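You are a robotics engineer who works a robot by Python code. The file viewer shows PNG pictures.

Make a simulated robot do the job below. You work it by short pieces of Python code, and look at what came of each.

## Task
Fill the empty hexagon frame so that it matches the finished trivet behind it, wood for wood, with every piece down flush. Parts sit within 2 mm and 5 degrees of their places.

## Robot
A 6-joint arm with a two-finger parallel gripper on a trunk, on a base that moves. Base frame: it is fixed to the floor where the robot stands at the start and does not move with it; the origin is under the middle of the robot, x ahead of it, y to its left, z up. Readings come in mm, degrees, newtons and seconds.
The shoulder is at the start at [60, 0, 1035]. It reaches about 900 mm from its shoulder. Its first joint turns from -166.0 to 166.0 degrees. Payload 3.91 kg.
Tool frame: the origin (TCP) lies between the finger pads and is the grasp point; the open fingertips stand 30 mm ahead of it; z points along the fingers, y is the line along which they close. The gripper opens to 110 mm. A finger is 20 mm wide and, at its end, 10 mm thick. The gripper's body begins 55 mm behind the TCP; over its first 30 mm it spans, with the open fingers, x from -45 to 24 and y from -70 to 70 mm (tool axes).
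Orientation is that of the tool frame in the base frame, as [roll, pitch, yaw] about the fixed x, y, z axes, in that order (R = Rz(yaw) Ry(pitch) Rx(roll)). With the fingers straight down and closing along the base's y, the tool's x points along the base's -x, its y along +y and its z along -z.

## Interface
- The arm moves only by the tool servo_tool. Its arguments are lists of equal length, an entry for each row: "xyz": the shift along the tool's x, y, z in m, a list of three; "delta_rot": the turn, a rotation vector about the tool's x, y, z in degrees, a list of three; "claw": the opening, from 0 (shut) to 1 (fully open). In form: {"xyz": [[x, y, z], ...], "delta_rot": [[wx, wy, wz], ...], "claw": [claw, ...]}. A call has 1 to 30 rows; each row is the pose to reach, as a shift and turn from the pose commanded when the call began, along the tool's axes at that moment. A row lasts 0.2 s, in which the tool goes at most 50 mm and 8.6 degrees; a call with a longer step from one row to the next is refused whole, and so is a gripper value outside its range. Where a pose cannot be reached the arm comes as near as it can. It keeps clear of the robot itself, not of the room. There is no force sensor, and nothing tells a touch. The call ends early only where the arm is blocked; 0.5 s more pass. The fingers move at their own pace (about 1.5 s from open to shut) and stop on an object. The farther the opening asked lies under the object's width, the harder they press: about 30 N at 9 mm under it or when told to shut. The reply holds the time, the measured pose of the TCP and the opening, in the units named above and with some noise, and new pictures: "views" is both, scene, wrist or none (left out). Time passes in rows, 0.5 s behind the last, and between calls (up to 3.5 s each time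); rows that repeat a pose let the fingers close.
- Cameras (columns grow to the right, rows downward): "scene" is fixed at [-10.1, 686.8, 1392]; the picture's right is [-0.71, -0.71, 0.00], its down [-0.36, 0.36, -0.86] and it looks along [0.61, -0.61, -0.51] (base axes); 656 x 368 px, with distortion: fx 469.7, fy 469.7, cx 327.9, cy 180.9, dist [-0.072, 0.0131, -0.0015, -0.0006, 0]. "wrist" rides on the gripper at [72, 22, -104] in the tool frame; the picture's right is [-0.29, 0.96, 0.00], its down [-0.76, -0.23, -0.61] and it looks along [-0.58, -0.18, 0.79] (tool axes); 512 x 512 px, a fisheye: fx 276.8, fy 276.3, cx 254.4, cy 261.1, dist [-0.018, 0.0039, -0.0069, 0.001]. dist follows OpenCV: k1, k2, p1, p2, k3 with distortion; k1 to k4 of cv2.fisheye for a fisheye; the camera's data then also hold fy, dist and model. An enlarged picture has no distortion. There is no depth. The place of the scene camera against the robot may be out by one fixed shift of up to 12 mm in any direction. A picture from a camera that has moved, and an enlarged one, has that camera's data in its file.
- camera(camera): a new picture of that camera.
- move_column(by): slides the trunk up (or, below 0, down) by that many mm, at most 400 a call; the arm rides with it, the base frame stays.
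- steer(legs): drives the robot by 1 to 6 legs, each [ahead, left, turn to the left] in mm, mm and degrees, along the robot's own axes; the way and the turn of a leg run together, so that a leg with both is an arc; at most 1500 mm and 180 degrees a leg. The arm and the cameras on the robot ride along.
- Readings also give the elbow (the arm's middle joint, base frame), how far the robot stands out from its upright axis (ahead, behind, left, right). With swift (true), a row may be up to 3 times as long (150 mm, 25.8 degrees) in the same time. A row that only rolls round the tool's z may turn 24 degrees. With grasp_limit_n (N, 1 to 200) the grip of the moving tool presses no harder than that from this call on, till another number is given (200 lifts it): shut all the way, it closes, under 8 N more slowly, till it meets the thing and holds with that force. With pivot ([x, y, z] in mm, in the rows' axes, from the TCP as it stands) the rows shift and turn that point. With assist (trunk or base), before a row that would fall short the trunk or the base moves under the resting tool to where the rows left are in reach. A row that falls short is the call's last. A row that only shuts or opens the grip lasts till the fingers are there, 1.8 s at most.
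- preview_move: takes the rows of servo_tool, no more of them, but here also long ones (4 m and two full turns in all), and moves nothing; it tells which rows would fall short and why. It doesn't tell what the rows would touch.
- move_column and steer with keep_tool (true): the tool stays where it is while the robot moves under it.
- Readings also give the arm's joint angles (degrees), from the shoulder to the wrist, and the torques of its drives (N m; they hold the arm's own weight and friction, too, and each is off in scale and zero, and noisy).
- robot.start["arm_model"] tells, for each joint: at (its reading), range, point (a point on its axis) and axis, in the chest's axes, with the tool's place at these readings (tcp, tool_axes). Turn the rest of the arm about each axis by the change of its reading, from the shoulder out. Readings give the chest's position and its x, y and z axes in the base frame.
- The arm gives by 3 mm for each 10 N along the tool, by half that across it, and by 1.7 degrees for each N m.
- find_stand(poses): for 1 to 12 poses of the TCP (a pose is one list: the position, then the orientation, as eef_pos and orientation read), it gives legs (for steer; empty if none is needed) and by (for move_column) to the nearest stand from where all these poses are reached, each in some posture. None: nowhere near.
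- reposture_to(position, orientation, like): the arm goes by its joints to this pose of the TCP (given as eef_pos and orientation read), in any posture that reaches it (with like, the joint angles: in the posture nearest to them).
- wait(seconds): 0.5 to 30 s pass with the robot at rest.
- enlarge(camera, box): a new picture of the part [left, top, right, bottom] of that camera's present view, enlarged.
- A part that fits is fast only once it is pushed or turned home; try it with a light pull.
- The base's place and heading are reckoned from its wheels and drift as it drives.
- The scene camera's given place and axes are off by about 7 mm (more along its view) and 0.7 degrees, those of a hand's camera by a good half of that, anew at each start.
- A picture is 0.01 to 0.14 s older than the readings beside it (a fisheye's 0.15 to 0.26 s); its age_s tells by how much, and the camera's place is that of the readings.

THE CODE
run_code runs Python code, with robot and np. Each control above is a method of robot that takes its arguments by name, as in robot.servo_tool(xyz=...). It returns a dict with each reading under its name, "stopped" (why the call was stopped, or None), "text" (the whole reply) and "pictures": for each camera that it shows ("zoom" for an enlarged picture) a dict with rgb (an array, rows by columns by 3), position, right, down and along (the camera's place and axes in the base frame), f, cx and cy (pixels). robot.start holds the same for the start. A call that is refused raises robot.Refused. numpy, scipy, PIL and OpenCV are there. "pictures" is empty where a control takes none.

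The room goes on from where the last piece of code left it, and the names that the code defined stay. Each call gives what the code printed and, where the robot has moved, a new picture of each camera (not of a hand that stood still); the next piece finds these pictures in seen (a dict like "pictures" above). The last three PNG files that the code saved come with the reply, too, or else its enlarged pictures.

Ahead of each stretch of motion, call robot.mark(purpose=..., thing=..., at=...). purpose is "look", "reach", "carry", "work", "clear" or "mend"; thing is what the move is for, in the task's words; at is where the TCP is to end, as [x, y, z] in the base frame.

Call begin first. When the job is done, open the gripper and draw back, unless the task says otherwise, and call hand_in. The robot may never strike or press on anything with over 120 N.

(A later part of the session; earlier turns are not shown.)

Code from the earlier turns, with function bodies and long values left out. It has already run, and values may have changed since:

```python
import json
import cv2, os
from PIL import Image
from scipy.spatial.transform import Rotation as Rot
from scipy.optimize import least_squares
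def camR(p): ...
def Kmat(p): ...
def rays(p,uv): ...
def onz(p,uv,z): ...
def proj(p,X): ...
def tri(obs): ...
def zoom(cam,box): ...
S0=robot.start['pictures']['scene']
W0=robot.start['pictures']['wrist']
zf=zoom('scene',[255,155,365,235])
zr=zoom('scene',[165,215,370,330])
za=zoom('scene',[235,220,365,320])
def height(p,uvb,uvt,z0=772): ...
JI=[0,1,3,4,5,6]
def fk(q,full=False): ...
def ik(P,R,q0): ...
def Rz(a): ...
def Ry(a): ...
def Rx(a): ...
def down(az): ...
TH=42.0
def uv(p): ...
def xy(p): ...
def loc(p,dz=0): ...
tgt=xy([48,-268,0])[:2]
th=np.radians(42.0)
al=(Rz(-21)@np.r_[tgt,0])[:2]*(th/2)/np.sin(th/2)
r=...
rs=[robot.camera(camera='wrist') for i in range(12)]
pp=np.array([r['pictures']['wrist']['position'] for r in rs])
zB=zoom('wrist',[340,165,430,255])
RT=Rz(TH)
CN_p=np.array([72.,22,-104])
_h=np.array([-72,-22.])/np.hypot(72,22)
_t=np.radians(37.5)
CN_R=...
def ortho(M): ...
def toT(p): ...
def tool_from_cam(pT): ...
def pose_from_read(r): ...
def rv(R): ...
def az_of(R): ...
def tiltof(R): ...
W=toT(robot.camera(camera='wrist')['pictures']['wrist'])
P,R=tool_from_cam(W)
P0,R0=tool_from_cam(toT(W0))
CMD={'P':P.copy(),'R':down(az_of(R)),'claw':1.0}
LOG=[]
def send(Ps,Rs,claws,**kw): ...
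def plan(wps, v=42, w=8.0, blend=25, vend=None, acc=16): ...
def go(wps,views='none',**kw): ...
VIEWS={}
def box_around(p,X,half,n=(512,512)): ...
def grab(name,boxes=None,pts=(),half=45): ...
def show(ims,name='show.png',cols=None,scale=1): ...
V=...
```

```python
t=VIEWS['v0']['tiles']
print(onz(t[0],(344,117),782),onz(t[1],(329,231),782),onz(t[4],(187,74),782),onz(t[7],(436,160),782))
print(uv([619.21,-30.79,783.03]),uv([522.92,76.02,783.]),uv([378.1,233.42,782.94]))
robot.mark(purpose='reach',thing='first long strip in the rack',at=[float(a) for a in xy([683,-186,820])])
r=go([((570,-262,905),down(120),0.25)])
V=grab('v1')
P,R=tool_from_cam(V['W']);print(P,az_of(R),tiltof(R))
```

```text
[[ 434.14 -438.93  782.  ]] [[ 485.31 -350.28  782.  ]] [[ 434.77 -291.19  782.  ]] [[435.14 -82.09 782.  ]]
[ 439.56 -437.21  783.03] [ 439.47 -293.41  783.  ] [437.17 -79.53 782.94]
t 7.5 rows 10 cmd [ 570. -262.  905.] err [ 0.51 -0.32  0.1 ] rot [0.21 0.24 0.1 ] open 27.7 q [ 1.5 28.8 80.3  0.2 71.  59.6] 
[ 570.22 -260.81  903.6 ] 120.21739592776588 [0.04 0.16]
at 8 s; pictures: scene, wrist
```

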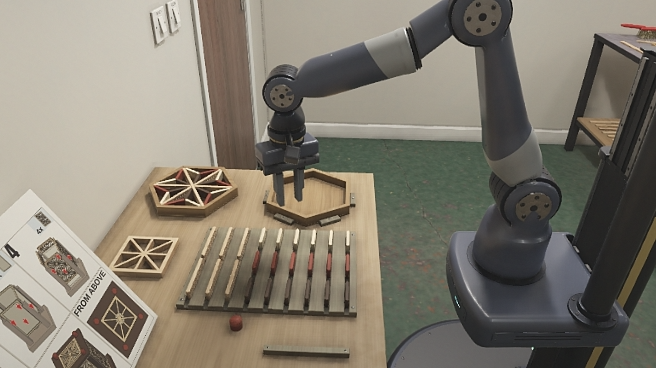

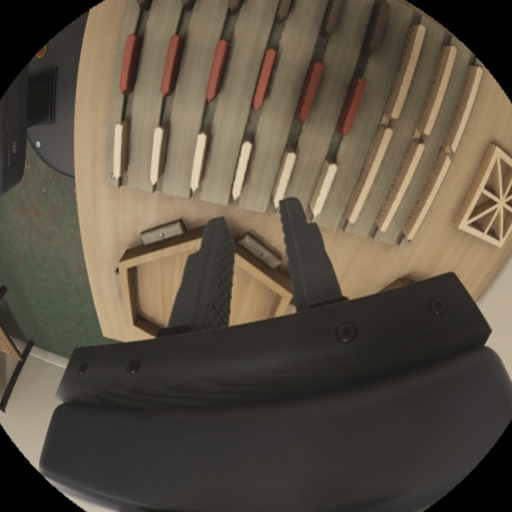

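```python
V=grab('v1',boxes=[[375,100,460,185],[100,110,200,210],[180,120,280,220],[265,135,365,235],[340,165,430,255],[110,220,200,310],[215,215,305,305],[385,15,495,125],[110,20,230,140],[240,30,370,160]])
show(V['tiles'][:6],cols=3)
print([round(t['f']) for t in V['tiles']])
```

```text
[793, 986, 1191, 1186, 1100, 1325, 1539, 325, 518, 588]
at 8 s; pictures: show.png
```

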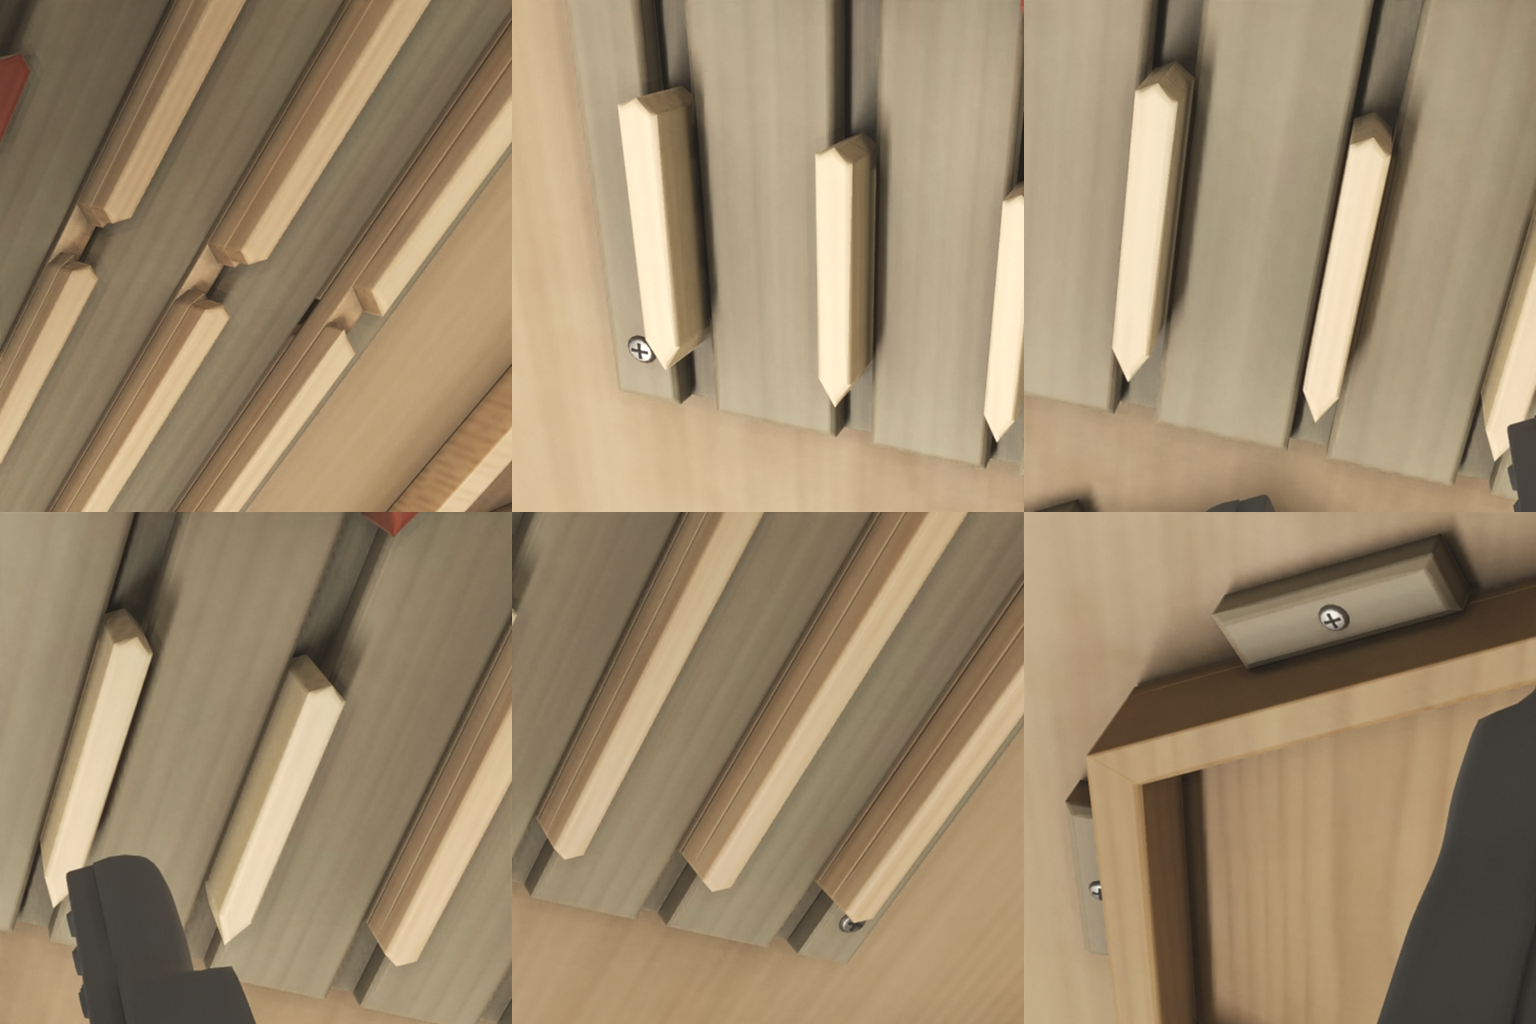

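```python
r=go([((668,-200,856),down(90),0.25)])
V=grab('v2',pts=[(662,-186,790),(698,-186,790),(733,-186,790)],half=30)
show(V['tiles'],cols=3)
P,R=tool_from_cam(V['W']);print(P,az_of(R),tiltof(R))
```

```text
t 9.1 rows 6 cmd [ 668. -200.  856.] err [ 1.25 -3.48 -0.3 ] rot [-0.1  0.1 -0.1] open 27.7 q [-4.8 46.9 59.8 -0.2 73.3 96.3] 
[ 669.16 -201.05  854.65] 89.96115164681869 [-0.1   0.07]
at 9 s; pictures: scene, wrist, show.png
```

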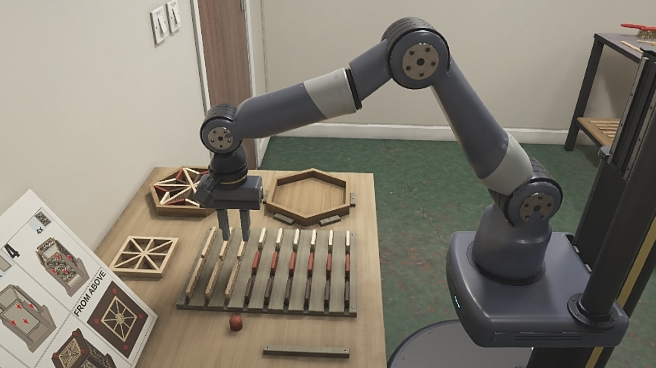

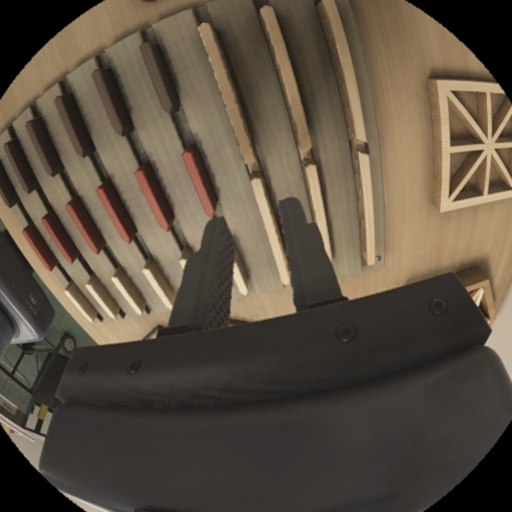

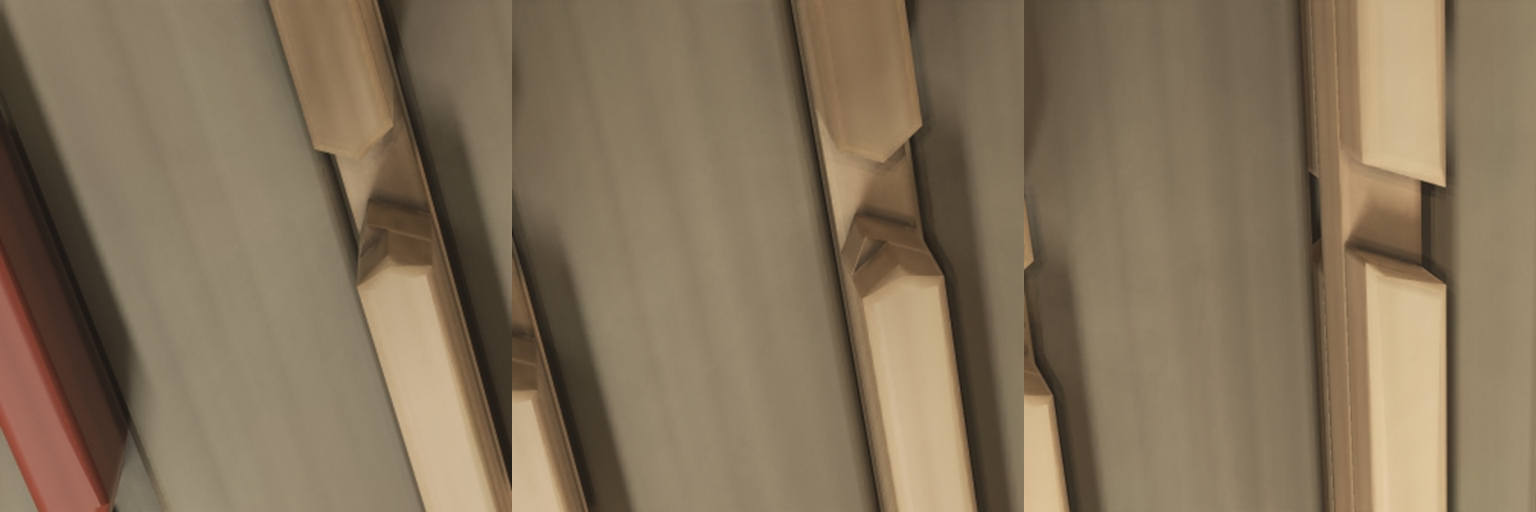

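```python
V=grab('v2',boxes=[[190,205,250,265],[265,185,325,245],[222,140,282,200],[280,130,340,190],[335,120,395,180],[340,230,400,290],[255,240,315,300],[180,10,240,70],[245,0,305,60],[150,130,250,230],[125,30,215,120],[60,250,160,350]])
show(V['tiles'][:2],cols=2,scale=1.5,name='a.png')
show(V['tiles'][5:11],cols=3,name='b.png')
t=VIEWS['v0']['tiles'];show([t[4],t[5]],cols=2,scale=1.5,name='c.png')
print([round(t['f']) for t in V['tiles']])
```

```text
[1910, 1910, 1910, 1880, 1608, 1910, 1910, 937, 909, 1179, 708, 939]
at 9 s; pictures: a.png, b.png, c.png
```

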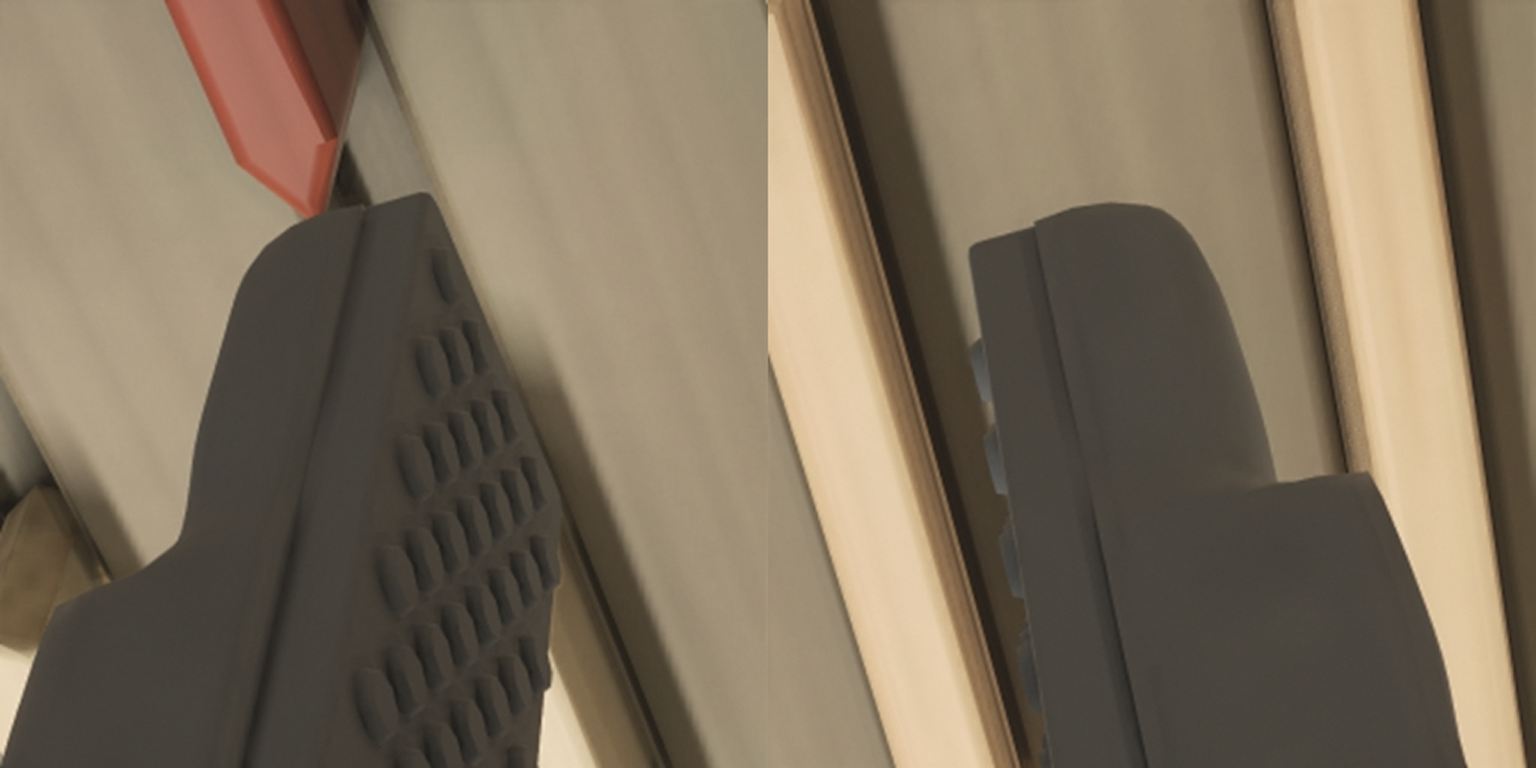

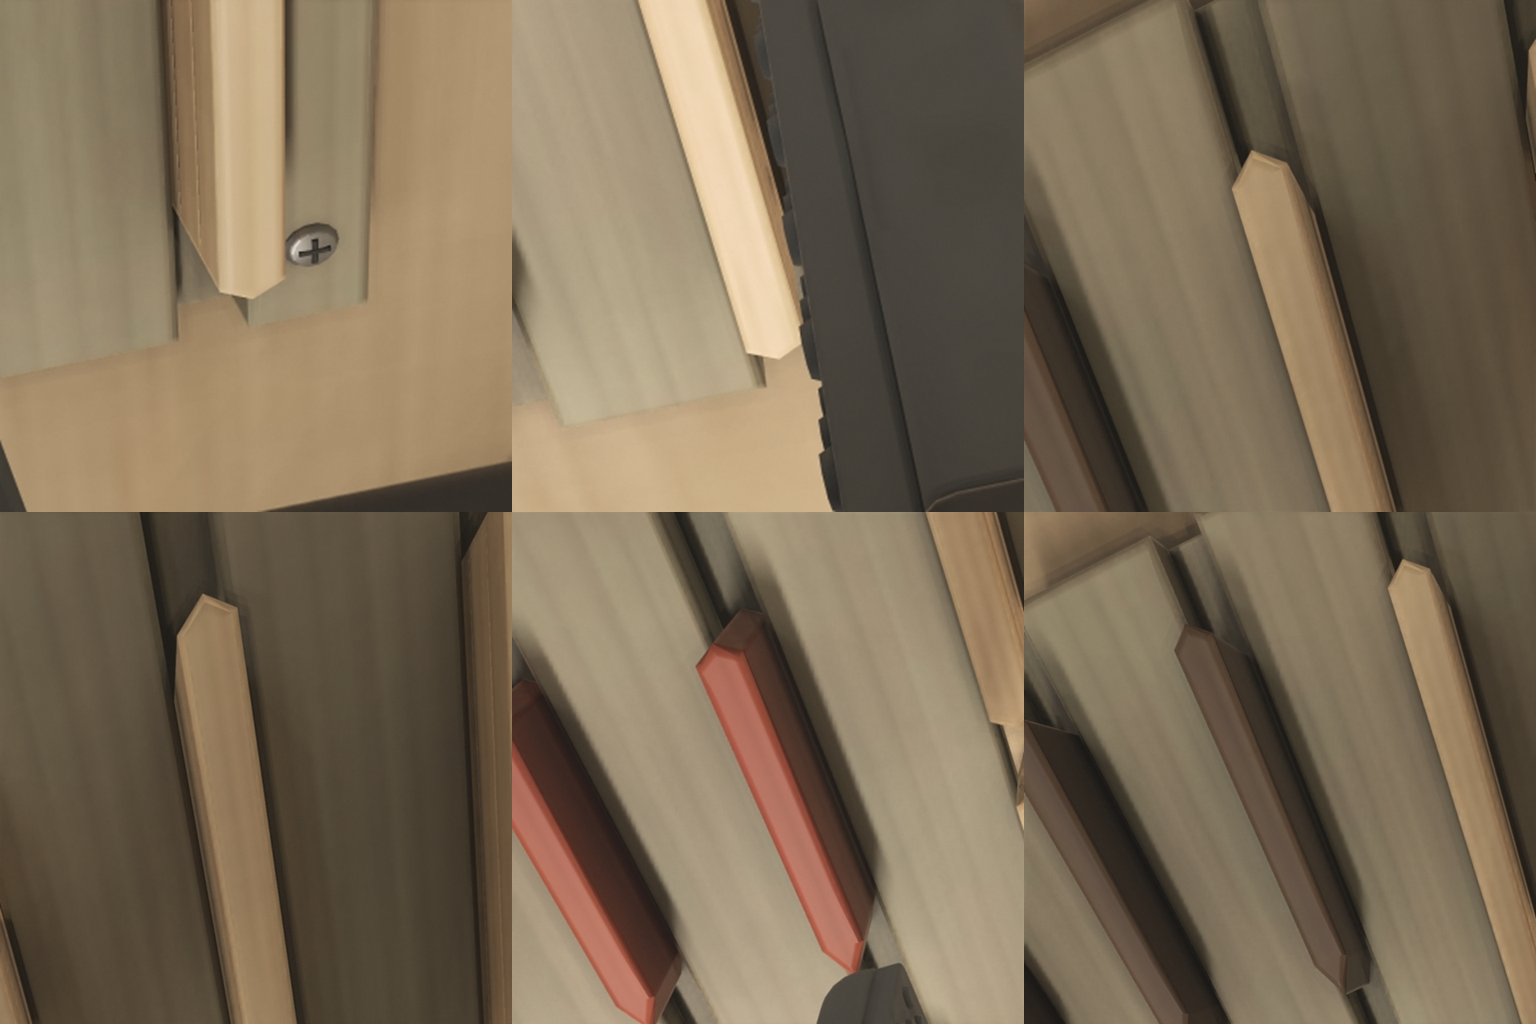

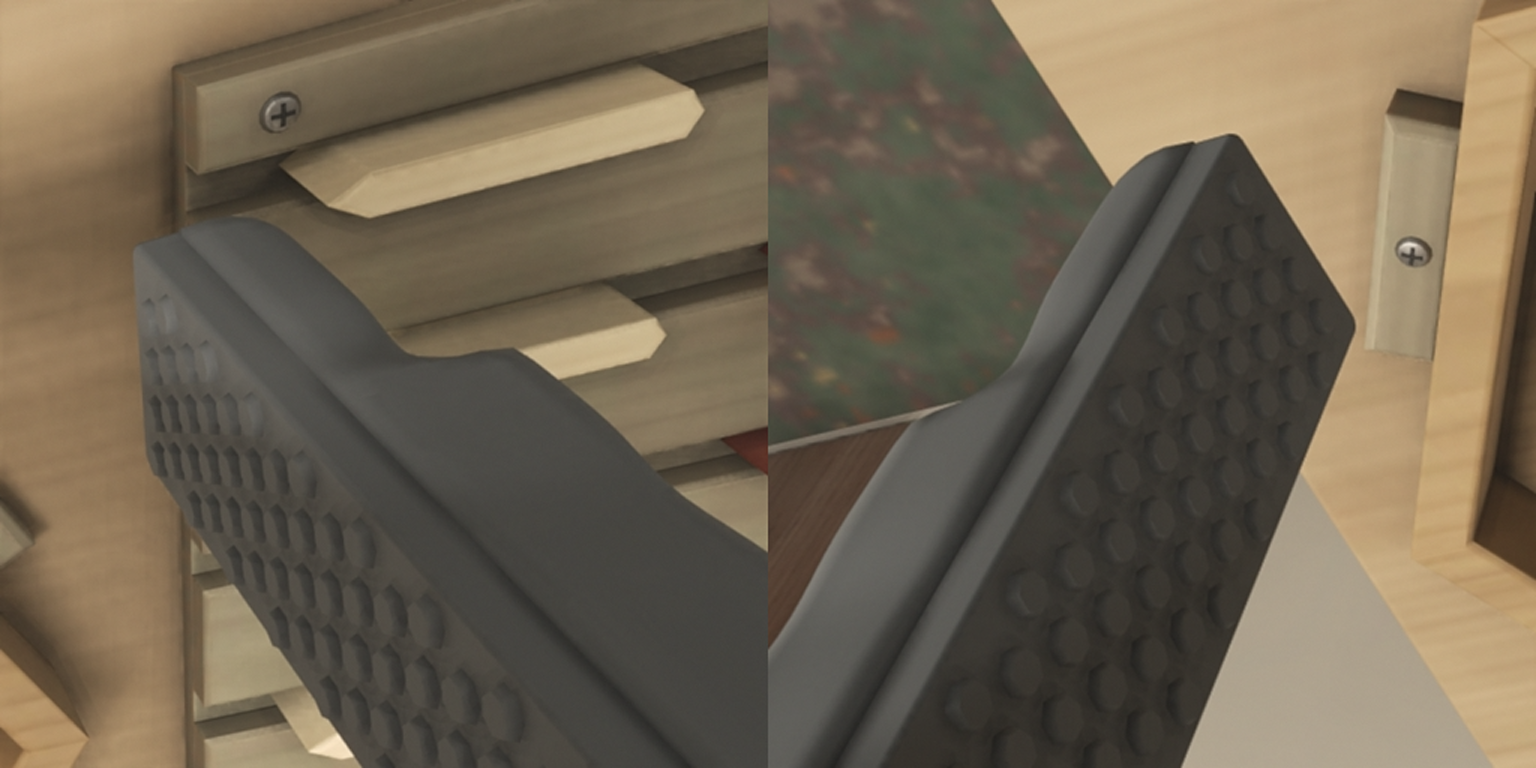

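```python
def nrm(t,px,s=1):
    x=(px[0]+.5)/s-.5;y=(px[1]+.5)/s-.5
    return np.array([(x-t['cx'])/t['f'],(y-t['cy'])/t['f']])
T0,T1,T2=[VIEWS[k]['tiles'] for k in('v0','v1','v2')]
FP=[(nrm(T2[0],(432,192),1.5),-1,27.5,'a'),(nrm(T2[0],(366,206),1.5),-1,27.5,'j'),(nrm(T2[0],(560,500),1.5),-1,27.5,'b'),
(nrm(T2[1],(200,244),1.5),1,27.5,'a'),(nrm(T2[1],(266,226),1.5),1,27.5,'j'),
(nrm(T0[4],(133,248),1.5),1,110,'a'),(nrm(T0[4],(176,232),1.5),1,110,'j'),(nrm(T0[4],(148,468),1.5),1,110,'b'),
(nrm(T0[5],(468,133),1.5),-1,110,'a'),(nrm(T0[5],(425,143),1.5),-1,110,'j'),(nrm(T0[5],(589,322),1.5),-1,110,'b')]
OB={'S1':[('v0',nrm(T0[4],(280,112),1.5)),('v1',nrm(T1[1],(128,350)))],
'S2':[('v1',nrm(T1[4],(339,412))),('v2',nrm(T2[5],(313,246)))],
'C1':[('v0',nrm(T0[1],(329,231))),('v1',nrm(T1[5],(309,106)))],
'C2':[('v0',nrm(T0[0],(344,117))),('v1',nrm(T1[5],(74,378)))],
'Fo':[('v0',nrm(T0[1],(152,121))),('v1',nrm(T1[5],(64,244)))],
'Fi':[('v0',nrm(T0[1],(137,172))),('v1',nrm(T1[5],(117,273)))],
'w0s':[('v0',nrm(T0[4],(329,207),1.5)),('v1',nrm(T1[1],(154,371)))],
'w0b':[('v0',nrm(T0[4],(704,111),1.5)),('v1',nrm(T1[1],(124,98)))],
'L0m':[('v1',nrm(T1[4],(54,347))),('v2',nrm(T2[6],(268,359)))],
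'L2m':[('v1',nrm(T1[4],(343,411))),('v2',nrm(T2[5],(252,299)))],
'n0m':[('v1',nrm(T1[0],(92,266))),('v2',nrm(T2[2],(393,258)))],
'n0p':[('v1',nrm(T1[0],(116,221))),('v2',nrm(T2[2],(359,159)))],
'n1m':[('v1',nrm(T1[0],(222,305))),('v2',nrm(T2[3],(388,272)))],
}
names=['v0','v1','v2']
def he(x): return CN_p+x[:3], Rot.from_rotvec(x[3:6],degrees=True).as_matrix()@CN_R
def campose(P,R,hx):
    p,r=he(hx);return P+R@p,R@r
def pn(C,Rc,X): c=(X-C)@Rc;return c[...,:2]/c[...,2:]
base_pose={k:tool_from_cam(VIEWS[k]['W']) for k in names}
X0=[]
for k,o in OB.items():
    A=np.zeros((3,3));b=np.zeros(3)
    for v,n in o:
        C,Rc=campose(*base_pose[v],np.zeros(6));d=Rc@np.r_[n,1];d/=np.linalg.norm(d);M=np.eye(3)-np.outer(d,d);A+=M;b+=M@C
    X0.append(np.linalg.solve(A,b))
def res(x):
    hx=x[:6];g=x[6:9];dv=x[9:27].reshape(3,6);X=x[27:].reshape(-1,3);out=[hx[:3]/3,hx[3:]/.3,(g-[0.3,3.3,9.7])/[1,1,.3]]
    p,r=he(hx)
    for n,s,op,k in FP:
        Y=np.array([-g[2] if k=='b' else g[2],s*(op/2+(g[1] if k=='j' else g[0])),30])
        out.append((pn(p,r,Y)-n)*1200/1.5)
    cp={}
    for i,v in enumerate(names):
        P,R=base_pose[v];P=(P+VIEWS[v]['cmd'][0])/2
        cp[v]=campose(P+dv[i,:3],Rot.from_rotvec(dv[i,3:],degrees=True).as_matrix()@R,hx);out+=[dv[i,:3]/.7,dv[i,3:]/.1]
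    for Xk,(k,o) in zip(X,OB.items()):
        for v,n in o: out.append((pn(*cp[v],Xk)-n)*1200/1.5)
    return np.concatenate(out)
s=least_squares(res,np.r_[np.zeros(6),0.3,3.3,9.7,np.zeros(18),np.ravel(X0)],loss='soft_l1',f_scale=1.5)
x=s.x;print('he',x[:6],'g',x[6:9]);print(x[9:27].reshape(3,6))
for k,Xk in zip(OB,x[27:].reshape(-1,3)):print(k,Xk)
print(s.fun)
HE=x[:6].copy();BA0=x.copy()
```

```text
he [-1.95 -1.04  8.37  0.21 -0.31  0.21] g [0.84 4.18 9.77]
[[ 0.36 -0.4   0.02 -0.01 -0.02 -0.03]
 [-0.22 -0.59 -1.48  0.    0.03 -0.26]
 [-0.12  1.65  1.38 -0.03  0.01  0.11]]
S1 [ 439.39 -293.67  773.01]
S2 [ 756.27 -300.5   763.26]
C1 [ 491.73 -352.66  770.39]
C2 [ 438.62 -442.03  771.9 ]
Fo [ 447.15 -387.    785.75]
Fi [ 457.33 -392.23  786.1 ]
w0s [ 450.76 -291.25  785.87]
w0b [ 451.08 -238.87  785.37]
L0m [ 668.79 -290.96  779.56]
L2m [ 744.12 -293.05  778.17]
n0m [ 680.98 -194.8   758.83]
n0p [ 680.45 -184.35  759.85]
n1m [ 724.38 -199.56  758.06]
[-0.65 -0.35  2.79  0.69 -1.03  0.71  0.54  0.88  0.23 -1.03 -0.55 -0.23  0.5   0.33  0.76 -0.75  0.79  0.04  0.42  0.13 -0.8   0.85  0.9  -0.32 -2.59 -0.2
 -0.8   1.55 -0.44  0.34  0.66  0.51 -0.57  0.03 -0.12 -0.17 -0.32 -0.32 -0.84 -2.11  0.03  0.28 -2.58 -0.17  2.35  1.97 -0.29  0.12  1.06  0.18 -0.22  0.14
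  0.2  -0.14 -0.39  0.22  0.26 -0.03  0.05 -0.03 -0.04  0.24 -0.5   0.3   0.55 -0.15  0.26 -0.16 -0.27 -0.16  0.31 -0.18 -0.31 -0.17  0.22 -0.14 -0.2  -0.07
  0.07 -0.05 -0.06 -0.5  -2.95  1.12  1.3  -0.19 -0.55  0.3   0.35  0.2   0.72 -0.49 -0.48 -0.05 -0.15  0.11  0.11  0.52 20.96 -1.29 -1.33]
at 9 s; pictures: none, as the robot has not moved
```

```python
for k in('n0m','n0p','n1m'): OB.pop(k)
X0=X0[:10]
s=least_squares(res,np.r_[np.zeros(6),0.3,3.3,9.7,np.zeros(18),np.ravel(X0)],loss='soft_l1',f_scale=1.5)
x=s.x;print('he',x[:6],'g',x[6:9]);print(x[9:27].reshape(3,6))
for k,Xk in zip(OB,x[27:].reshape(-1,3)):print(k,Xk)
print(s.fun)
# finger points back-projected with the nominal mount on the plane x=+10
for n,sg,op,k in FP:
    d=CN_R@np.r_[n,1];xx=-10 if k=='b' else 10
    print(sg,op,k,CN_p+d*(xx-CN_p[0])/d[0])
print([round(t['f']) for t in T0])
print(onz(VIEWS['v0']['W'],(152,238),938.6-30),onz(VIEWS['v0']['W'],(359,184),938.6-30))
```

```text
he [-2.22 -1.67  8.1  -0.01 -0.17  0.1 ] g [0.83 4.18 9.76]
[[ 0.49 -0.44  0.49 -0.01 -0.03 -0.  ]
 [-0.54  0.66 -0.38  0.03 -0.02 -0.06]
 [ 0.04 -0.15 -0.09  0.    0.02  0.02]]
S1 [ 439.25 -292.88  773.08]
S2 [ 754.58 -296.89  767.26]
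C1 [ 491.95 -351.91  770.04]
C2 [ 439.08 -441.81  770.97]
Fo [ 447.41 -386.53  785.3 ]
Fi [ 457.63 -391.75  785.64]
w0s [ 450.62 -290.48  786.03]
w0b [ 450.71 -237.97  785.82]
L0m [ 669.34 -289.47  780.79]
L2m [ 742.76 -289.78  781.65]
[-0.74 -0.56  2.7  -0.02 -0.56  0.35  0.53  0.88  0.21 -0.71 -0.66  0.02  0.41  0.41  0.81 -0.47  0.71  0.35  0.33 -0.03 -0.73  0.66  0.98 -0.62 -2.59 -0.41
 -0.79  1.25 -0.4  -0.04  0.91  0.7  -0.63  0.7  -0.09 -0.33 -0.03 -0.77  0.95 -0.54  0.31 -0.24 -0.61  0.05 -0.22 -0.13  0.02  0.21  0.17  0.14 -0.18  0.11
  0.16  0.16  0.44 -0.24 -0.28 -0.08  0.14 -0.08 -0.13  0.13 -0.25  0.16  0.28 -0.22  0.41 -0.24 -0.41 -0.23  0.44 -0.25 -0.44 -0.12  0.16 -0.1  -0.14  0.18
 -0.19  0.12  0.15 -0.23 -0.75  0.46  0.51  0.09  0.25 -0.14 -0.17]
-1 27.5 a [ 10.   -13.97  26.54]
-1 27.5 j [ 10.   -17.64  27.04]
-1 27.5 b [-10.   -14.09  26.84]
1 27.5 a [10.   16.23 27.23]
1 27.5 j [10.   19.56 27.18]
1 110 a [10.   58.96 26.9 ]
1 110 j [10.   62.56 27.61]
1 110 b [-10.    58.76  25.83]
-1 110 a [ 10.   -56.66  26.33]
-1 110 j [ 10.   -60.6   26.68]
-1 110 b [-10.   -56.68  26.72]
[1325, 1287, 1335, 1301, 1100, 1300, 817, 545]
[[ 394.79 -472.42  908.6 ]] [[ 393.01 -349.51  908.6 ]]
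at 9 s; pictures: none, as the robot has not moved
```

```python
src=r'''
import numpy as np, cv2
from scipy.ndimage import gaussian_filter1d, map_coordinates
from scipy.optimize import least_squares
from scipy.spatial.transform import Rotation as Rot
def poly_short(L,w):  # sharp tip toward -x, blunt toward +x; ccw
    a=w/2/np.tan(np.radians(30));b=w/2/np.tan(np.radians(60))
    return np.array([(L/2,0),(L/2-b,w/2),(-L/2+a,w/2),(-L/2,0),(-L/2+a,-w/2),(L/2-b,-w/2)])
def poly_long(L,w):
    b=w/2/np.tan(np.radians(60))
    return np.array([(L/2,0),(L/2-b,w/2),(-L/2+b,w/2),(-L/2,0),(-L/2+b,-w/2),(L/2-b,-w/2)])
def rect(x0,x1,y0,y1): return np.array([(x0,y0),(x1,y0),(x1,y1),(x0,y1)],float)
def prism(poly,z0,z1,R=None,t=None):
    n=len(poly);V=np.r_[np.c_[poly,np.full(n,z1)],np.c_[poly,np.full(n,z0)]]
    if R is not None: V=V@R.T
    if t is not None: V=V+t
    return V
def planes(V):
    n=len(V)//2;up=V[0]-V[n];up=up/np.linalg.norm(up)
    N=np.cross(np.roll(V[:n],-1,0)-V[:n],up);N/=np.linalg.norm(N,axis=1,keepdims=True)
    N=np.r_[N,[up],[-up]];d=np.r_[np.sum(N[:n]*V[:n],1),up@V[0],-up@V[n]]
    return N,d
def hidden(C,X,occ):
    # occ: list of (V,grow)
    H=np.zeros(len(X),bool);D=X-C;dist=np.linalg.norm(D,axis=1)
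    for V,g in occ:
        N,d=planes(V);d=d+g;den=D@N.T;num=d-N@C
        with np.errstate(divide='ignore',invalid='ignore'): t=num/den
        t0=np.max(np.where(den<0,t,-np.inf),1);t1=np.min(np.where(den>0,t,np.inf),1)
        H|=(t0<t1)&(t0>0)&(t0<1)
    return H
def prep(t):
    if 'lg' not in t: t['lg']=np.log(cv2.GaussianBlur(t['rgb'].astype(np.float32),(0,0),.6)+25)
    return t['lg']
def find_edges(tiles,C,Rc,X,T,rng,sig=.12,thr=.03,along=.6):
    # X points, T tangents; rng search range in mm; returns observed normalised points, normals, strength, ok, focal
    c=(X-C)@Rc;n=c[:,:2]/c[:,2:];c2=(X+T*.5-C)@Rc;tn=c2[:,:2]/c2[:,2:]-n
    tn/=np.linalg.norm(tn,axis=1,keepdims=True)+1e-12;nn=np.c_[-tn[:,1],tn[:,0]]
    k=1/c[:,2];M=len(X);obs=n.copy();st=np.zeros(M);ok=np.zeros(M,bool);ff=np.zeros(M);off=np.zeros(M);done=c[:,2]<20
    for t in sorted(tiles,key=lambda t:-t['f']):
        im=prep(t);h,w=im.shape[:2];px=n*t['f']+[t['cx'],t['cy']];mg=(rng+.5)*k*t['f']+5
        m=~done&(px[:,0]>mg)&(px[:,0]<w-1-mg)&(px[:,1]>mg)&(px[:,1]<h-1-mg)
        if not m.any(): continue
        done|=m;sc=k[m]*t['f'];s0=np.median(sc)
        sg=max(sig,1.0/s0);step=sg/2.5;o=np.arange(-np.ceil((rng+3*sg)/step),np.ceil((rng+3*sg)/step)+1)*step
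        al=np.linspace(-along,along,5)
        q=px[m][:,None,None,:]+sc[:,None,None,None]*(o[None,:,None,None]*nn[m][:,None,None,:]+al[None,None,:,None]*tn[m][:,None,None,:])
        pr=np.stack([map_coordinates(im[...,ch],[q[...,1],q[...,0]],order=1,mode='nearest').mean(2) for ch in range(3)],-1)
        g=np.linalg.norm(gaussian_filter1d(pr,2.5,axis=1,order=1,mode='nearest'),axis=2)*2.5*2.5/np.sqrt(3)
        pk=np.zeros_like(g,bool);pk[:,1:-1]=(g[:,1:-1]>=g[:,:-2])&(g[:,1:-1]>g[:,2:])
        scv=np.where(pk&(np.abs(o)<=rng),g*np.exp(-.5*(o/rng)**2),0);j=np.clip(scv.argmax(1),1,len(o)-2);r=np.arange(len(j))
        a,b,cc=g[r,j-1],g[r,j],g[r,j+1];d=np.clip(.5*(a-cc)/(a-2*b+cc-1e-12),-1,1);of=o[j]+d*step
        obs[m]=n[m]+nn[m]*(of*k[m])[:,None];st[m]=b;ok[m]=(scv[r,j]>0)&(b>thr);ff[m]=sc;off[m]=of
    return obs,nn,st,ok,ff,off
def prism_edges(V,C,top=True,vert=True,bottom=False):
    n=len(V)//2;N,d=planes(V);fv=N@C-d>0;E=[]
    for i in range(n):
        j=(i+1)%n
        if top and (fv[i] or fv[n]): E.append((i,j,fv[i]!=fv[n]))
        if bottom and (fv[i] or fv[n+1]): E.append((n+i,n+j,fv[i]!=fv[n+1]))
        if vert and (fv[i] or fv[i-1 if i else n-1]): E.append((i,n+i,fv[i]!=fv[i-1 if i else n-1]))
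    return E
def samples(V,E,step=2.,end=.7):
    out=[]
    for a,b,s in E:
        L=np.linalg.norm(V[b]-V[a]);m=max(3,int(L/step))
        if L<2*end+.2: continue
        for t in np.linspace(end/L,1-end/L,m): out.append((a,b,t,s))
    return np.array(out,float).reshape(-1,4)
class Fit:
    def __init__(s,par,prior,geom,cam):
        s.par=par;s.prior=prior;s.geom=geom;s.cam=cam;s.M=[]
    def solve(s,free,fs=.08,extra=None,nfev=12):
        sh=[(k,np.size(s.par[k])) for k in free];x0=np.concatenate([np.ravel(s.par[k]) for k in free]).astype(float)
        def unpack(x):
            p=dict(s.par);i=0
            for k,n in sh: p[k]=x[i:i+n].copy() if np.ndim(s.par[k]) else x[i];i+=n
            return p
        def f(x):
            p=unpack(x);G=s.geom(p);cams={};out=[]
            for m in s.M:
                if m['v'] not in cams: cams[m['v']]=s.cam(p,m['v'])
                C,Rc=cams[m['v']];V=G[m['o']];X=V[m['a']]*(1-m['t'])+V[m['b']]*m['t'];c=(X-C)@Rc
                m['r']=r=np.sum((c[:,:2]/c[:,2:]-m['obs'])*m['nn'],1)*m['z'];out.append(r*m['w'])
            pr=[np.ravel((np.asarray(p[k])-s.prior[k][0])/s.prior[k][1]) for k in free if k in s.prior]
            if extra: pr.append(extra(p))
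            return np.concatenate(out),(np.concatenate(pr) if pr else np.zeros(0))
        x=x0
        for it in range(nfev):
            r,pr=f(x)
            if it%3==0:
                J=np.empty((len(r),len(x)));Jp=np.empty((len(pr),len(x)))
                for i in range(len(x)):
                    y=x.copy();y[i]+=1e-3;a,b=f(y);J[:,i]=(a-r)/1e-3;Jp[:,i]=(b-pr)/1e-3
            w=1/(1+(r/fs)**2)/.2**2
            H=J.T@(J*w[:,None])+Jp.T@Jp+1e-6*np.eye(len(x));x=x-np.linalg.solve(H,J.T@(w*r)+Jp.T@pr)
        f(x);s.par=unpack(x);sd=np.sqrt(np.diag(np.linalg.inv(H)));s.sd={k:v for k,v in unpack(sd).items() if k in free}
        r=np.concatenate([m['r'] for m in s.M]);return len(r),np.median(np.abs(r))
    def measure(s,v,tiles,o,V,S,occ,rng,keep=None,wt=1,thr=.03):
        if not len(S): return
        C,Rc=s.cam(s.par,v);a=S[:,0].astype(int);b=S[:,1].astype(int);t=S[:,2:3];X=V[a]*(1-t)+V[b]*t;T=V[b]-V[a];T/=np.linalg.norm(T,axis=1,keepdims=True)
        obs,nn,st,ok,ff,off=find_edges(tiles,C,Rc,X,T,rng,thr=thr)
        if keep is not None: ok&=keep(X)
        if ok.any(): ok[ok]=~hidden(C,X[ok],occ)
        if not ok.any(): return
        w=np.minimum(1,ff/5)*np.minimum(1,st/.15)**.5*np.where(S[:,3]>0,1,.5)*wt
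        s.M.append(dict(v=v,o=o,a=a[ok],b=b[ok],t=t[ok],obs=obs[ok],nn=nn[ok],z=((X-C)@Rc)[ok,2],w=w[ok],r=-off[ok],sil=S[ok,3]>0))
    def draw(s,v,t,up=1,lines=True):
        im=cv2.resize(t['rgb'],None,fx=up,fy=up,interpolation=cv2.INTER_CUBIC).copy();G=s.geom(s.par);C,Rc=s.cam(s.par,v)
        tp=lambda n:((n*t['f']+[t['cx'],t['cy']]+.5)*up-.5)
        for m in s.M:
            if m['v']!=v: continue
            V=G[m['o']];c=(V[m['a']]*(1-m['t'])+V[m['b']]*m['t']-C)@Rc
            for q,r in zip(tp(c[:,:2]/c[:,2:]),m['r']):
                if np.abs(q).max()<3000: cv2.circle(im,tuple(int(a) for a in np.round(q*16)),16,(0,255,0) if abs(r)<.12 else ((255,255,0) if abs(r)<.3 else (255,0,255)),-1,cv2.LINE_AA,4)
        return im
def wire(im,t,C,Rc,V,E=None,col=(0,255,255),up=1):
    c=(V-C)@Rc;q=((c[:,:2]/c[:,2:]*t['f']+[t['cx'],t['cy']]+.5)*up-.5)
    for a,b,_ in (E if E is not None else prism_edges(V,C,bottom=True)):
        if c[a,2]>10 and c[b,2]>10 and np.abs(q[[a,b]]).max()<2e4: cv2.line(im,tuple(int(z) for z in np.round(q[a]*16)),tuple(int(z) for z in np.round(q[b]*16)),col,1,cv2.LINE_AA,4)
    return im
'''
open('ef.py','w').write(src);exec(src)
def hand_occ(P,R,op,g=1.0):
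    o=[]
    for s_ in(1,-1):
        y0,y1,y2=op/2,op/2+10,op/2+14.5
        o.append((prism(rect(-10,10,*sorted((s_*y0,s_*y1))),-10,30,R,P),g));o.append((prism(rect(-10,10,*sorted((s_*y0,s_*y2))),-60,6,R,P),g))
    o.append((prism(rect(-45,25,-72,72),-90,-53,R,P),g))
    return o
# more tiles of the rack from the present pose
V2=VIEWS['v2']
for b in [[60,80,160,180],[0,100,100,200],[0,180,100,280],[85,165,185,265],[120,230,220,330],[215,60,315,160],[290,40,390,140],[230,180,330,280],[300,160,400,260]]:
    V2['tiles'].append(toT(zoom('wrist',b)))
t=V2['tiles'];P,R=base_pose['v2'];C,Rc=campose(P,R,HE)
def bp(t,px,z,C,Rc):
    d=Rc@np.r_[nrm(t,px),1];return C+d*(z-C[2])/d[2]
for z in(781,786):
  print(z,bp(t[7],(229,150),z,C,Rc),bp(t[6],(268,359),z,C,Rc),bp(t[8],(203,83),z,C,Rc),bp(t[5],(252,299),z,C,Rc),bp(t[9],(203,133),z,C,Rc),bp(t[9],(343,464),z,C,Rc),bp(t[10],(162,112),z,C,Rc),bp(t[10],(321,480),z,C,Rc))
  C1,Rc1=campose(*base_pose['v1'],HE)
  print([bp(T1[k],p,z,C1,Rc1) for k,p in[(1,(154,371)),(1,(124,98)),(1,(324,407)),(2,(105,382)),(2,(293,423)),(3,(226,432)),(3,(326,172))]])
show(t[12:],cols=3,scale=.7)
```

```text
781 [673.51 -85.37 781.  ] [ 669.57 -289.18  781.  ] [710.01 -86.11 781.  ] [ 743.05 -290.52  781.  ] [ 635.52 -159.69  781.  ] [ 634.06 -212.59  781.  ] [636.94 -81.14 781.  ] [ 635.95 -134.05  781.  ]
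[array([ 448.63, -293.31,  781.  ]), array([ 448.94, -239.39,  781.  ]), array([ 485.63, -293.2 ,  781.  ]), array([ 522.4 , -293.31,  781.  ]), array([ 559.37, -293.45,  781.  ]), array([ 632.78, -293.35,  781.  ]), array([ 631.41, -239.78,  781.  ])]
786 [674.01 -86.72 786.  ] [ 670.19 -284.5   786.  ] [709.42 -87.43 786.  ] [ 741.49 -285.8   786.  ] [ 637.14 -158.84  786.  ] [ 635.72 -210.18  786.  ] [638.52 -82.61 786.  ] [ 637.55 -133.95  786.  ]
[array([ 451.03, -290.94,  786.  ]), array([ 451.33, -238.25,  786.  ]), array([ 487.18, -290.83,  786.  ]), array([ 523.11, -290.94,  786.  ]), array([ 559.23, -291.08,  786.  ]), array([ 630.96, -290.98,  786.  ]), array([ 629.62, -238.63,  786.  ])]
at 9 s; pictures: show.png
```

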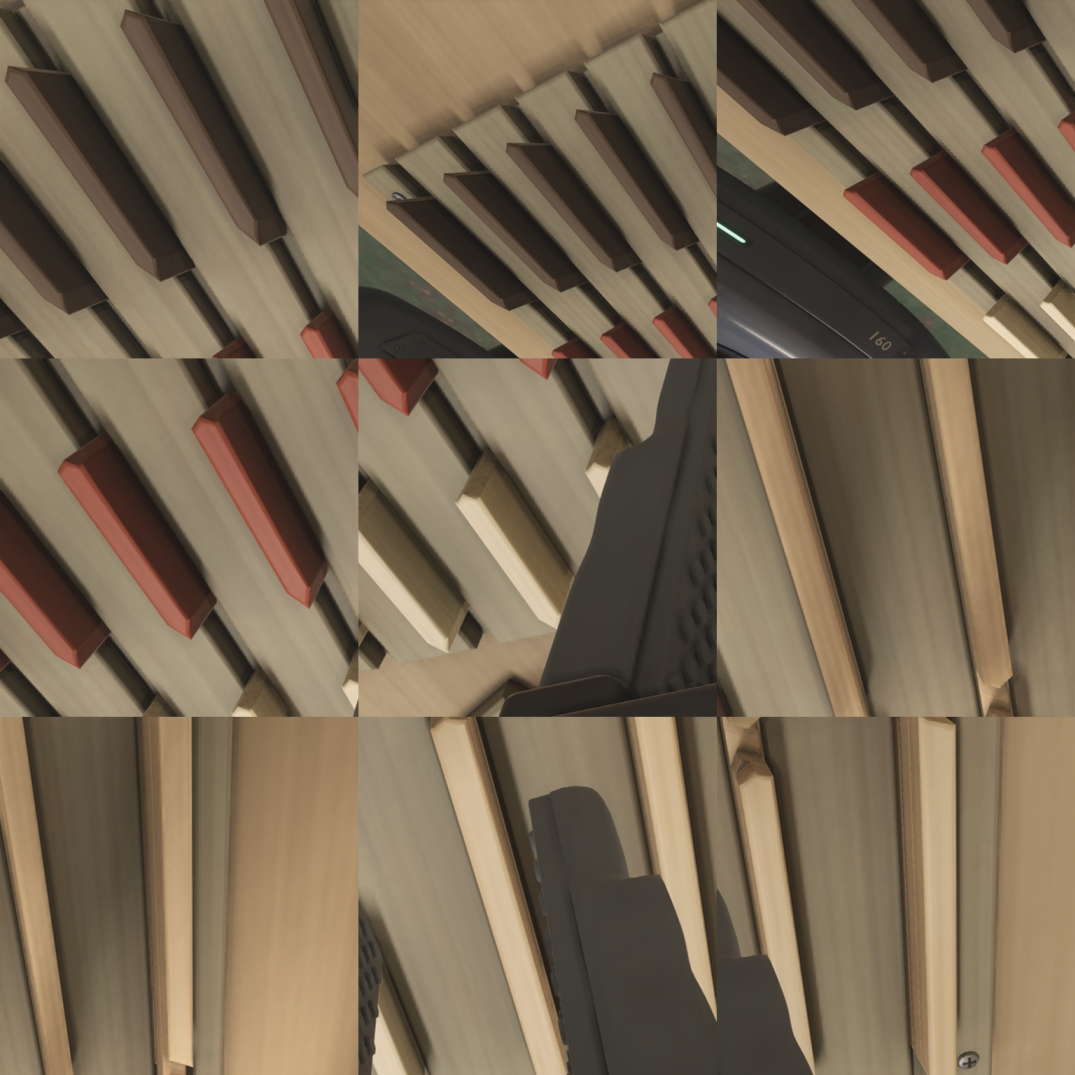

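```python
def loadpic(n):
    j=json.load(open(f'pics/{n}.json'));j={k:(np.array(v) if isinstance(v,list) else v) for k,v in j.items()};j['rgb']=np.array(Image.open(f'pics/{n}.png').convert('RGB'));return j
z005=loadpic('005_zoom')
VIEWS['sc']={'W':toT(S0),'tiles':[toT(a) for a in(zf,za,z005,zr)]}
SC_p=uv(S0['position']);SC_R=ortho(camR(toT(S0)).T)
TS=VIEWS['sc']['tiles']
for k in names: VIEWS[k]['prior']=((base_pose[k][0]+VIEWS[k]['cmd'][0])/2,base_pose[k][1])
def rm(a): return Rot.from_rotvec(a,degrees=True).as_matrix()
def toolpose(p,v):
    P,R=VIEWS[v]['prior'];d=p['d_'+v];return P+d[:3],rm(d[3:])@R
def cam(p,v):
    if v.startswith('sc'): d=p['d_sc'];return SC_p+d[:3],rm(d[3:])@SC_R
    return campose(*toolpose(p,v),p['he'])
par=dict(he=HE.copy(),d_sc=np.zeros(6),rack=np.array([451.,-186,0]),pitch=36.,rowp=77.,zs=785.,zl=785.,Ls=52.5,ws=6.,Ll=199.,wl=6.,hs=21.,hl=21.,
  fr=np.array([544.,-441,0]),ai=86.5,ao=96.5,zf=785.5,zb=764.,zt=761.,g=np.array([.8,4.2,9.76]))
for k in names: par['d_'+k]=np.zeros(6)
ROW={'w':-1,'r':0,'d':1}
SH=[c+str(i) for c in'wrd' for i in range(6)];LG=['L0','L1','L2']
for k in SH+LG: par['o_'+k]=np.zeros(3)
def rackpose(p,k):
    o=p['o_'+k];Rr=Rz(p['rack'][2])
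    l=np.array([p['pitch']*(6+int(k[1])),0,0]) if k[0]=='L' else np.array([p['pitch']*int(k[1]),p['rowp']*ROW[k[0]],0])
    return Rr@(l+[o[0],o[1],0])+[p['rack'][0],p['rack'][1],p['zl'] if k[0]=='L' else p['zs']],Rz(p['rack'][2]+90+o[2])
def piece(p,k,t,R):
    return prism(poly_long(p['Ll'],p['wl']),-p['hl'],0,R,t) if k[0]=='L' else prism(poly_short(p['Ls'],p['ws']),-p['hs'],0,R,t)
def hexv(p,a):
    an=np.radians(30+60*np.arange(6)+p['fr'][2]);return np.c_[np.cos(an),np.sin(an)]*a/np.cos(np.pi/6)+p['fr'][:2]
INRACK=SH+LG
def geom(p):
    G={k:piece(p,k,*rackpose(p,k)) for k in INRACK}
    G['Fi']=prism(hexv(p,p['ai']),p['zb'],p['zf']);G['Fo']=prism(hexv(p,p['ao']),p['zt'],p['zf'])
    return G
# hand-picked points: (view, normalised, object, vertex)
MP=[('v1',nrm(T1[k],q),o,i) for k,q,o,i in[(1,(154,371),'w0',3),(1,(124,98),'w0',0),(1,(324,407),'w1',3),(2,(105,382),'w2',3),(2,(293,423),'w3',3),(3,(226,432),'w5',3),(3,(326,172),'w5',0),(4,(54,347),'L0',3),(4,(203,380),'L1',3),(4,(343,411),'L2',3),(5,(64,244),'Fo',2),(5,(117,273),'Fi',2)]]
t=V2['tiles']
MP+=[('v2',nrm(t[k],q),o,i) for k,q,o,i in[(7,(229,150),'L0',0),(6,(268,359),'L0',3),(8,(203,83),'L1',0),(5,(252,299),'L2',3),(9,(203,133),'r5',0),(9,(343,464),'r5',3),(10,(162,112),'d5',0),(10,(321,480),'d5',3),(13,(41,287),'d0',0),(14,(333,397),'r0',3)]]
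MP+=[('v0',nrm(T0[k],q),o,i) for k,q,o,i in[(4,(219,138),'w0',3),(4,(469,74),'w0',0),(1,(152,121),'Fo',2),(1,(137,172),'Fi',2),(0,(150,278),'Fi',3),(2,(99,261),'Fi',4),(3,(409,124),'Fi',1),(3,(460,117),'Fo',1),(3,(243,343),'Fi',6),(2,(383,382),'Fi',11),(2,(122,218),'Fi',10)]]
MP+=[('sc',nrm(TS[k],q),o,i) for k,q,o,i in[(0,(341,71),'Fi',4),(0,(496,122),'Fi',3),(0,(493,226),'Fi',2),(0,(309,280),'Fi',1),(0,(146,216),'Fi',0),(0,(175,113),'Fi',5),(0,(309,334),'Fo',7),(3,(164,39),'L2',3),(3,(75,250),'L2',0),(3,(268,42),'L0',3),(3,(202,254),'L0',0),(3,(586,48),'w0',3),(3,(585,97),'w0',0),(3,(582,268),'d0',0)]]
prior=dict(he=(np.zeros(6),np.array([4,4,6,.5,.5,.5])),d_sc=(np.zeros(6),np.array([15,15,15,1,1,1.5])),g=(np.array([.5,3.8,9.8]),np.array([.7,.7,.3])))
for k in names: prior['d_'+k]=(np.zeros(6),np.array([.7,.7,.7,.1,.1,.1]))
for k in SH+LG: prior['o_'+k]=(np.zeros(3),np.array([.4,1.5,.5]))
def finger_res(p):
    pp,r=he(p['he']);g=p['g'];out=[]
    for n,s_,op,k in FP:
        out.append((pn(pp,r,np.array([-g[2] if k=='b' else g[2],s_*(op/2+(g[1] if k=='j' else g[0])),30]))-n)*1200/1.5)
    return np.concatenate(out)
def manual(p):
    G=geom(p);return np.concatenate([finger_res(p)]+[(pn(*cam(p,v),G[o][i])-n)*1200/2 for v,n,o,i in MP])
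def lsq(par,free,fun,prior,loss='soft_l1'):
    sh=[(k,np.size(par[k])) for k in free];x0=np.concatenate([np.ravel(par[k]) for k in free]).astype(float)
    def un(x):
        p=dict(par);i=0
        for k,n in sh: p[k]=x[i:i+n].copy() if np.ndim(par[k]) else x[i];i+=n
        return p
    s=least_squares(lambda x:(lambda p:np.concatenate([fun(p)]+[np.ravel((np.asarray(p[k])-prior[k][0])/prior[k][1]) for k in free if k in prior]))(un(x)),x0,loss=loss,f_scale=2)
    return un(s.x)
free=['he','d_sc','d_v0','d_v1','d_v2','rack','pitch','rowp','zs','zl','Ls','Ll','fr','ai','ao','zf','zb','zt','g']
par=lsq(par,free,manual,prior)
for k in free: print(k,np.round(par[k],2))
rr=manual(par);print(rr[:22])
for m,e in zip(MP,rr[22:].reshape(-1,2)): print(m[0],m[2],m[3],e,end=' | ')
```

```text
he [-1.81 -1.55  8.37  0.05 -0.35  0.09]
d_sc [ 8.96  8.35  3.24  0.54 -0.25 -0.73]
d_v0 [-0.12 -0.6   0.1  -0.04 -0.   -0.03]
d_v1 [ 0.95  1.71 -0.95  0.09 -0.12 -0.3 ]
d_v2 [-0.78 -0.6   0.78 -0.03  0.11  0.44]
rack [ 452.14 -185.06   -0.46]
pitch 36.33
rowp 78.37
zs 782.95
zl 784.28
Ls 52.84
Ll 201.59
fr [ 544.97 -442.63   -0.12]
ai 86.86
ao 97.03
zf 783.25
zb 764.36
zt 758.2
g [0.82 4.17 9.8 ]
[-0.81 -0.7  -0.09  0.35  0.46  0.95 -0.59  0.78  0.25  0.4   0.06 -0.56  0.78  1.15 -0.64 -2.14 -0.54 -0.96  1.12 -0.58  0.09  0.87]
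v1 w0 3 [ 0.14 -0.9 ] | v1 w0 0 [0.35 0.04] | v1 w1 3 [-0.12 -0.41] | v1 w2 3 [-0.  -0.4] | v1 w3 3 [-0.51 -0.61] | v1 w5 3 [-0.86  0.03] | v1 w5 0 [2.93 1.67] | v1 L0 3 [0.17 0.33] | v1 L1 3 [-0.7  -0.06] | v1 L2 3 [ 0.1  -0.07] | v1 Fo 2 [ 0.  -0.4] | v1 Fi 2 [0.16 0.01] | v2 L0 0 [-1.32  0.89] | v2 L0 3 [ 0.13 -0.18] | v2 L1 0 [-0.26 -0.41] | v2 L2 3 [-0.1  -0.34] | v2 r5 0 [0.36 0.11] | v2 r5 3 [ 1.96 -0.15] | v2 d5 0 [-0.07 -0.43] | v2 d5 3 [0.53 0.23] | v2 d0 0 [ 0.41 -0.38] | v2 r0 3 [-1.09  2.38] | v0 w0 3 [-0.16 -0.56] | v0 w0 0 [-0.14  0.27] | v0 Fo 2 [0.91 0.37] | v0 Fi 2 [-0.64  0.13] | v0 Fi 3 [-0.31  0.37] | v0 Fi 4 [1.01 0.3 ] | v0 Fi 1 [0.35 0.62] | v0 Fo 1 [-0.33 -0.93] | v0 Fi 6 [0.36 0.34] | v0 Fi 11 [0.22 0.63] | v0 Fi 10 [-3.17 -2.3 ] | sc Fi 4 [-0.28  0.53] | sc Fi 3 [-0.75 -0.21] | sc Fi 2 [-0.36 -0.61] | sc Fi 1 [ 0.8  -0.59] | sc Fi 0 [0.76 0.41] | sc Fi 5 [0.01 0.82] | sc Fo 7 [ 0.67 -0.02] | sc L2 3 [-0.06 -0.02] | sc L2 0 [-0.05 -0.16] | sc L0 3 [ 0.13 -0.23] | sc L0 0 [-0.66 -0.25] | sc w0 3 [-0.17 -0.39] | sc w0 0 [-0.07 -0.47] | sc d0 0 [0.07 1.5 ] |
at 9 s; pictures: none, as the robot has not moved
```

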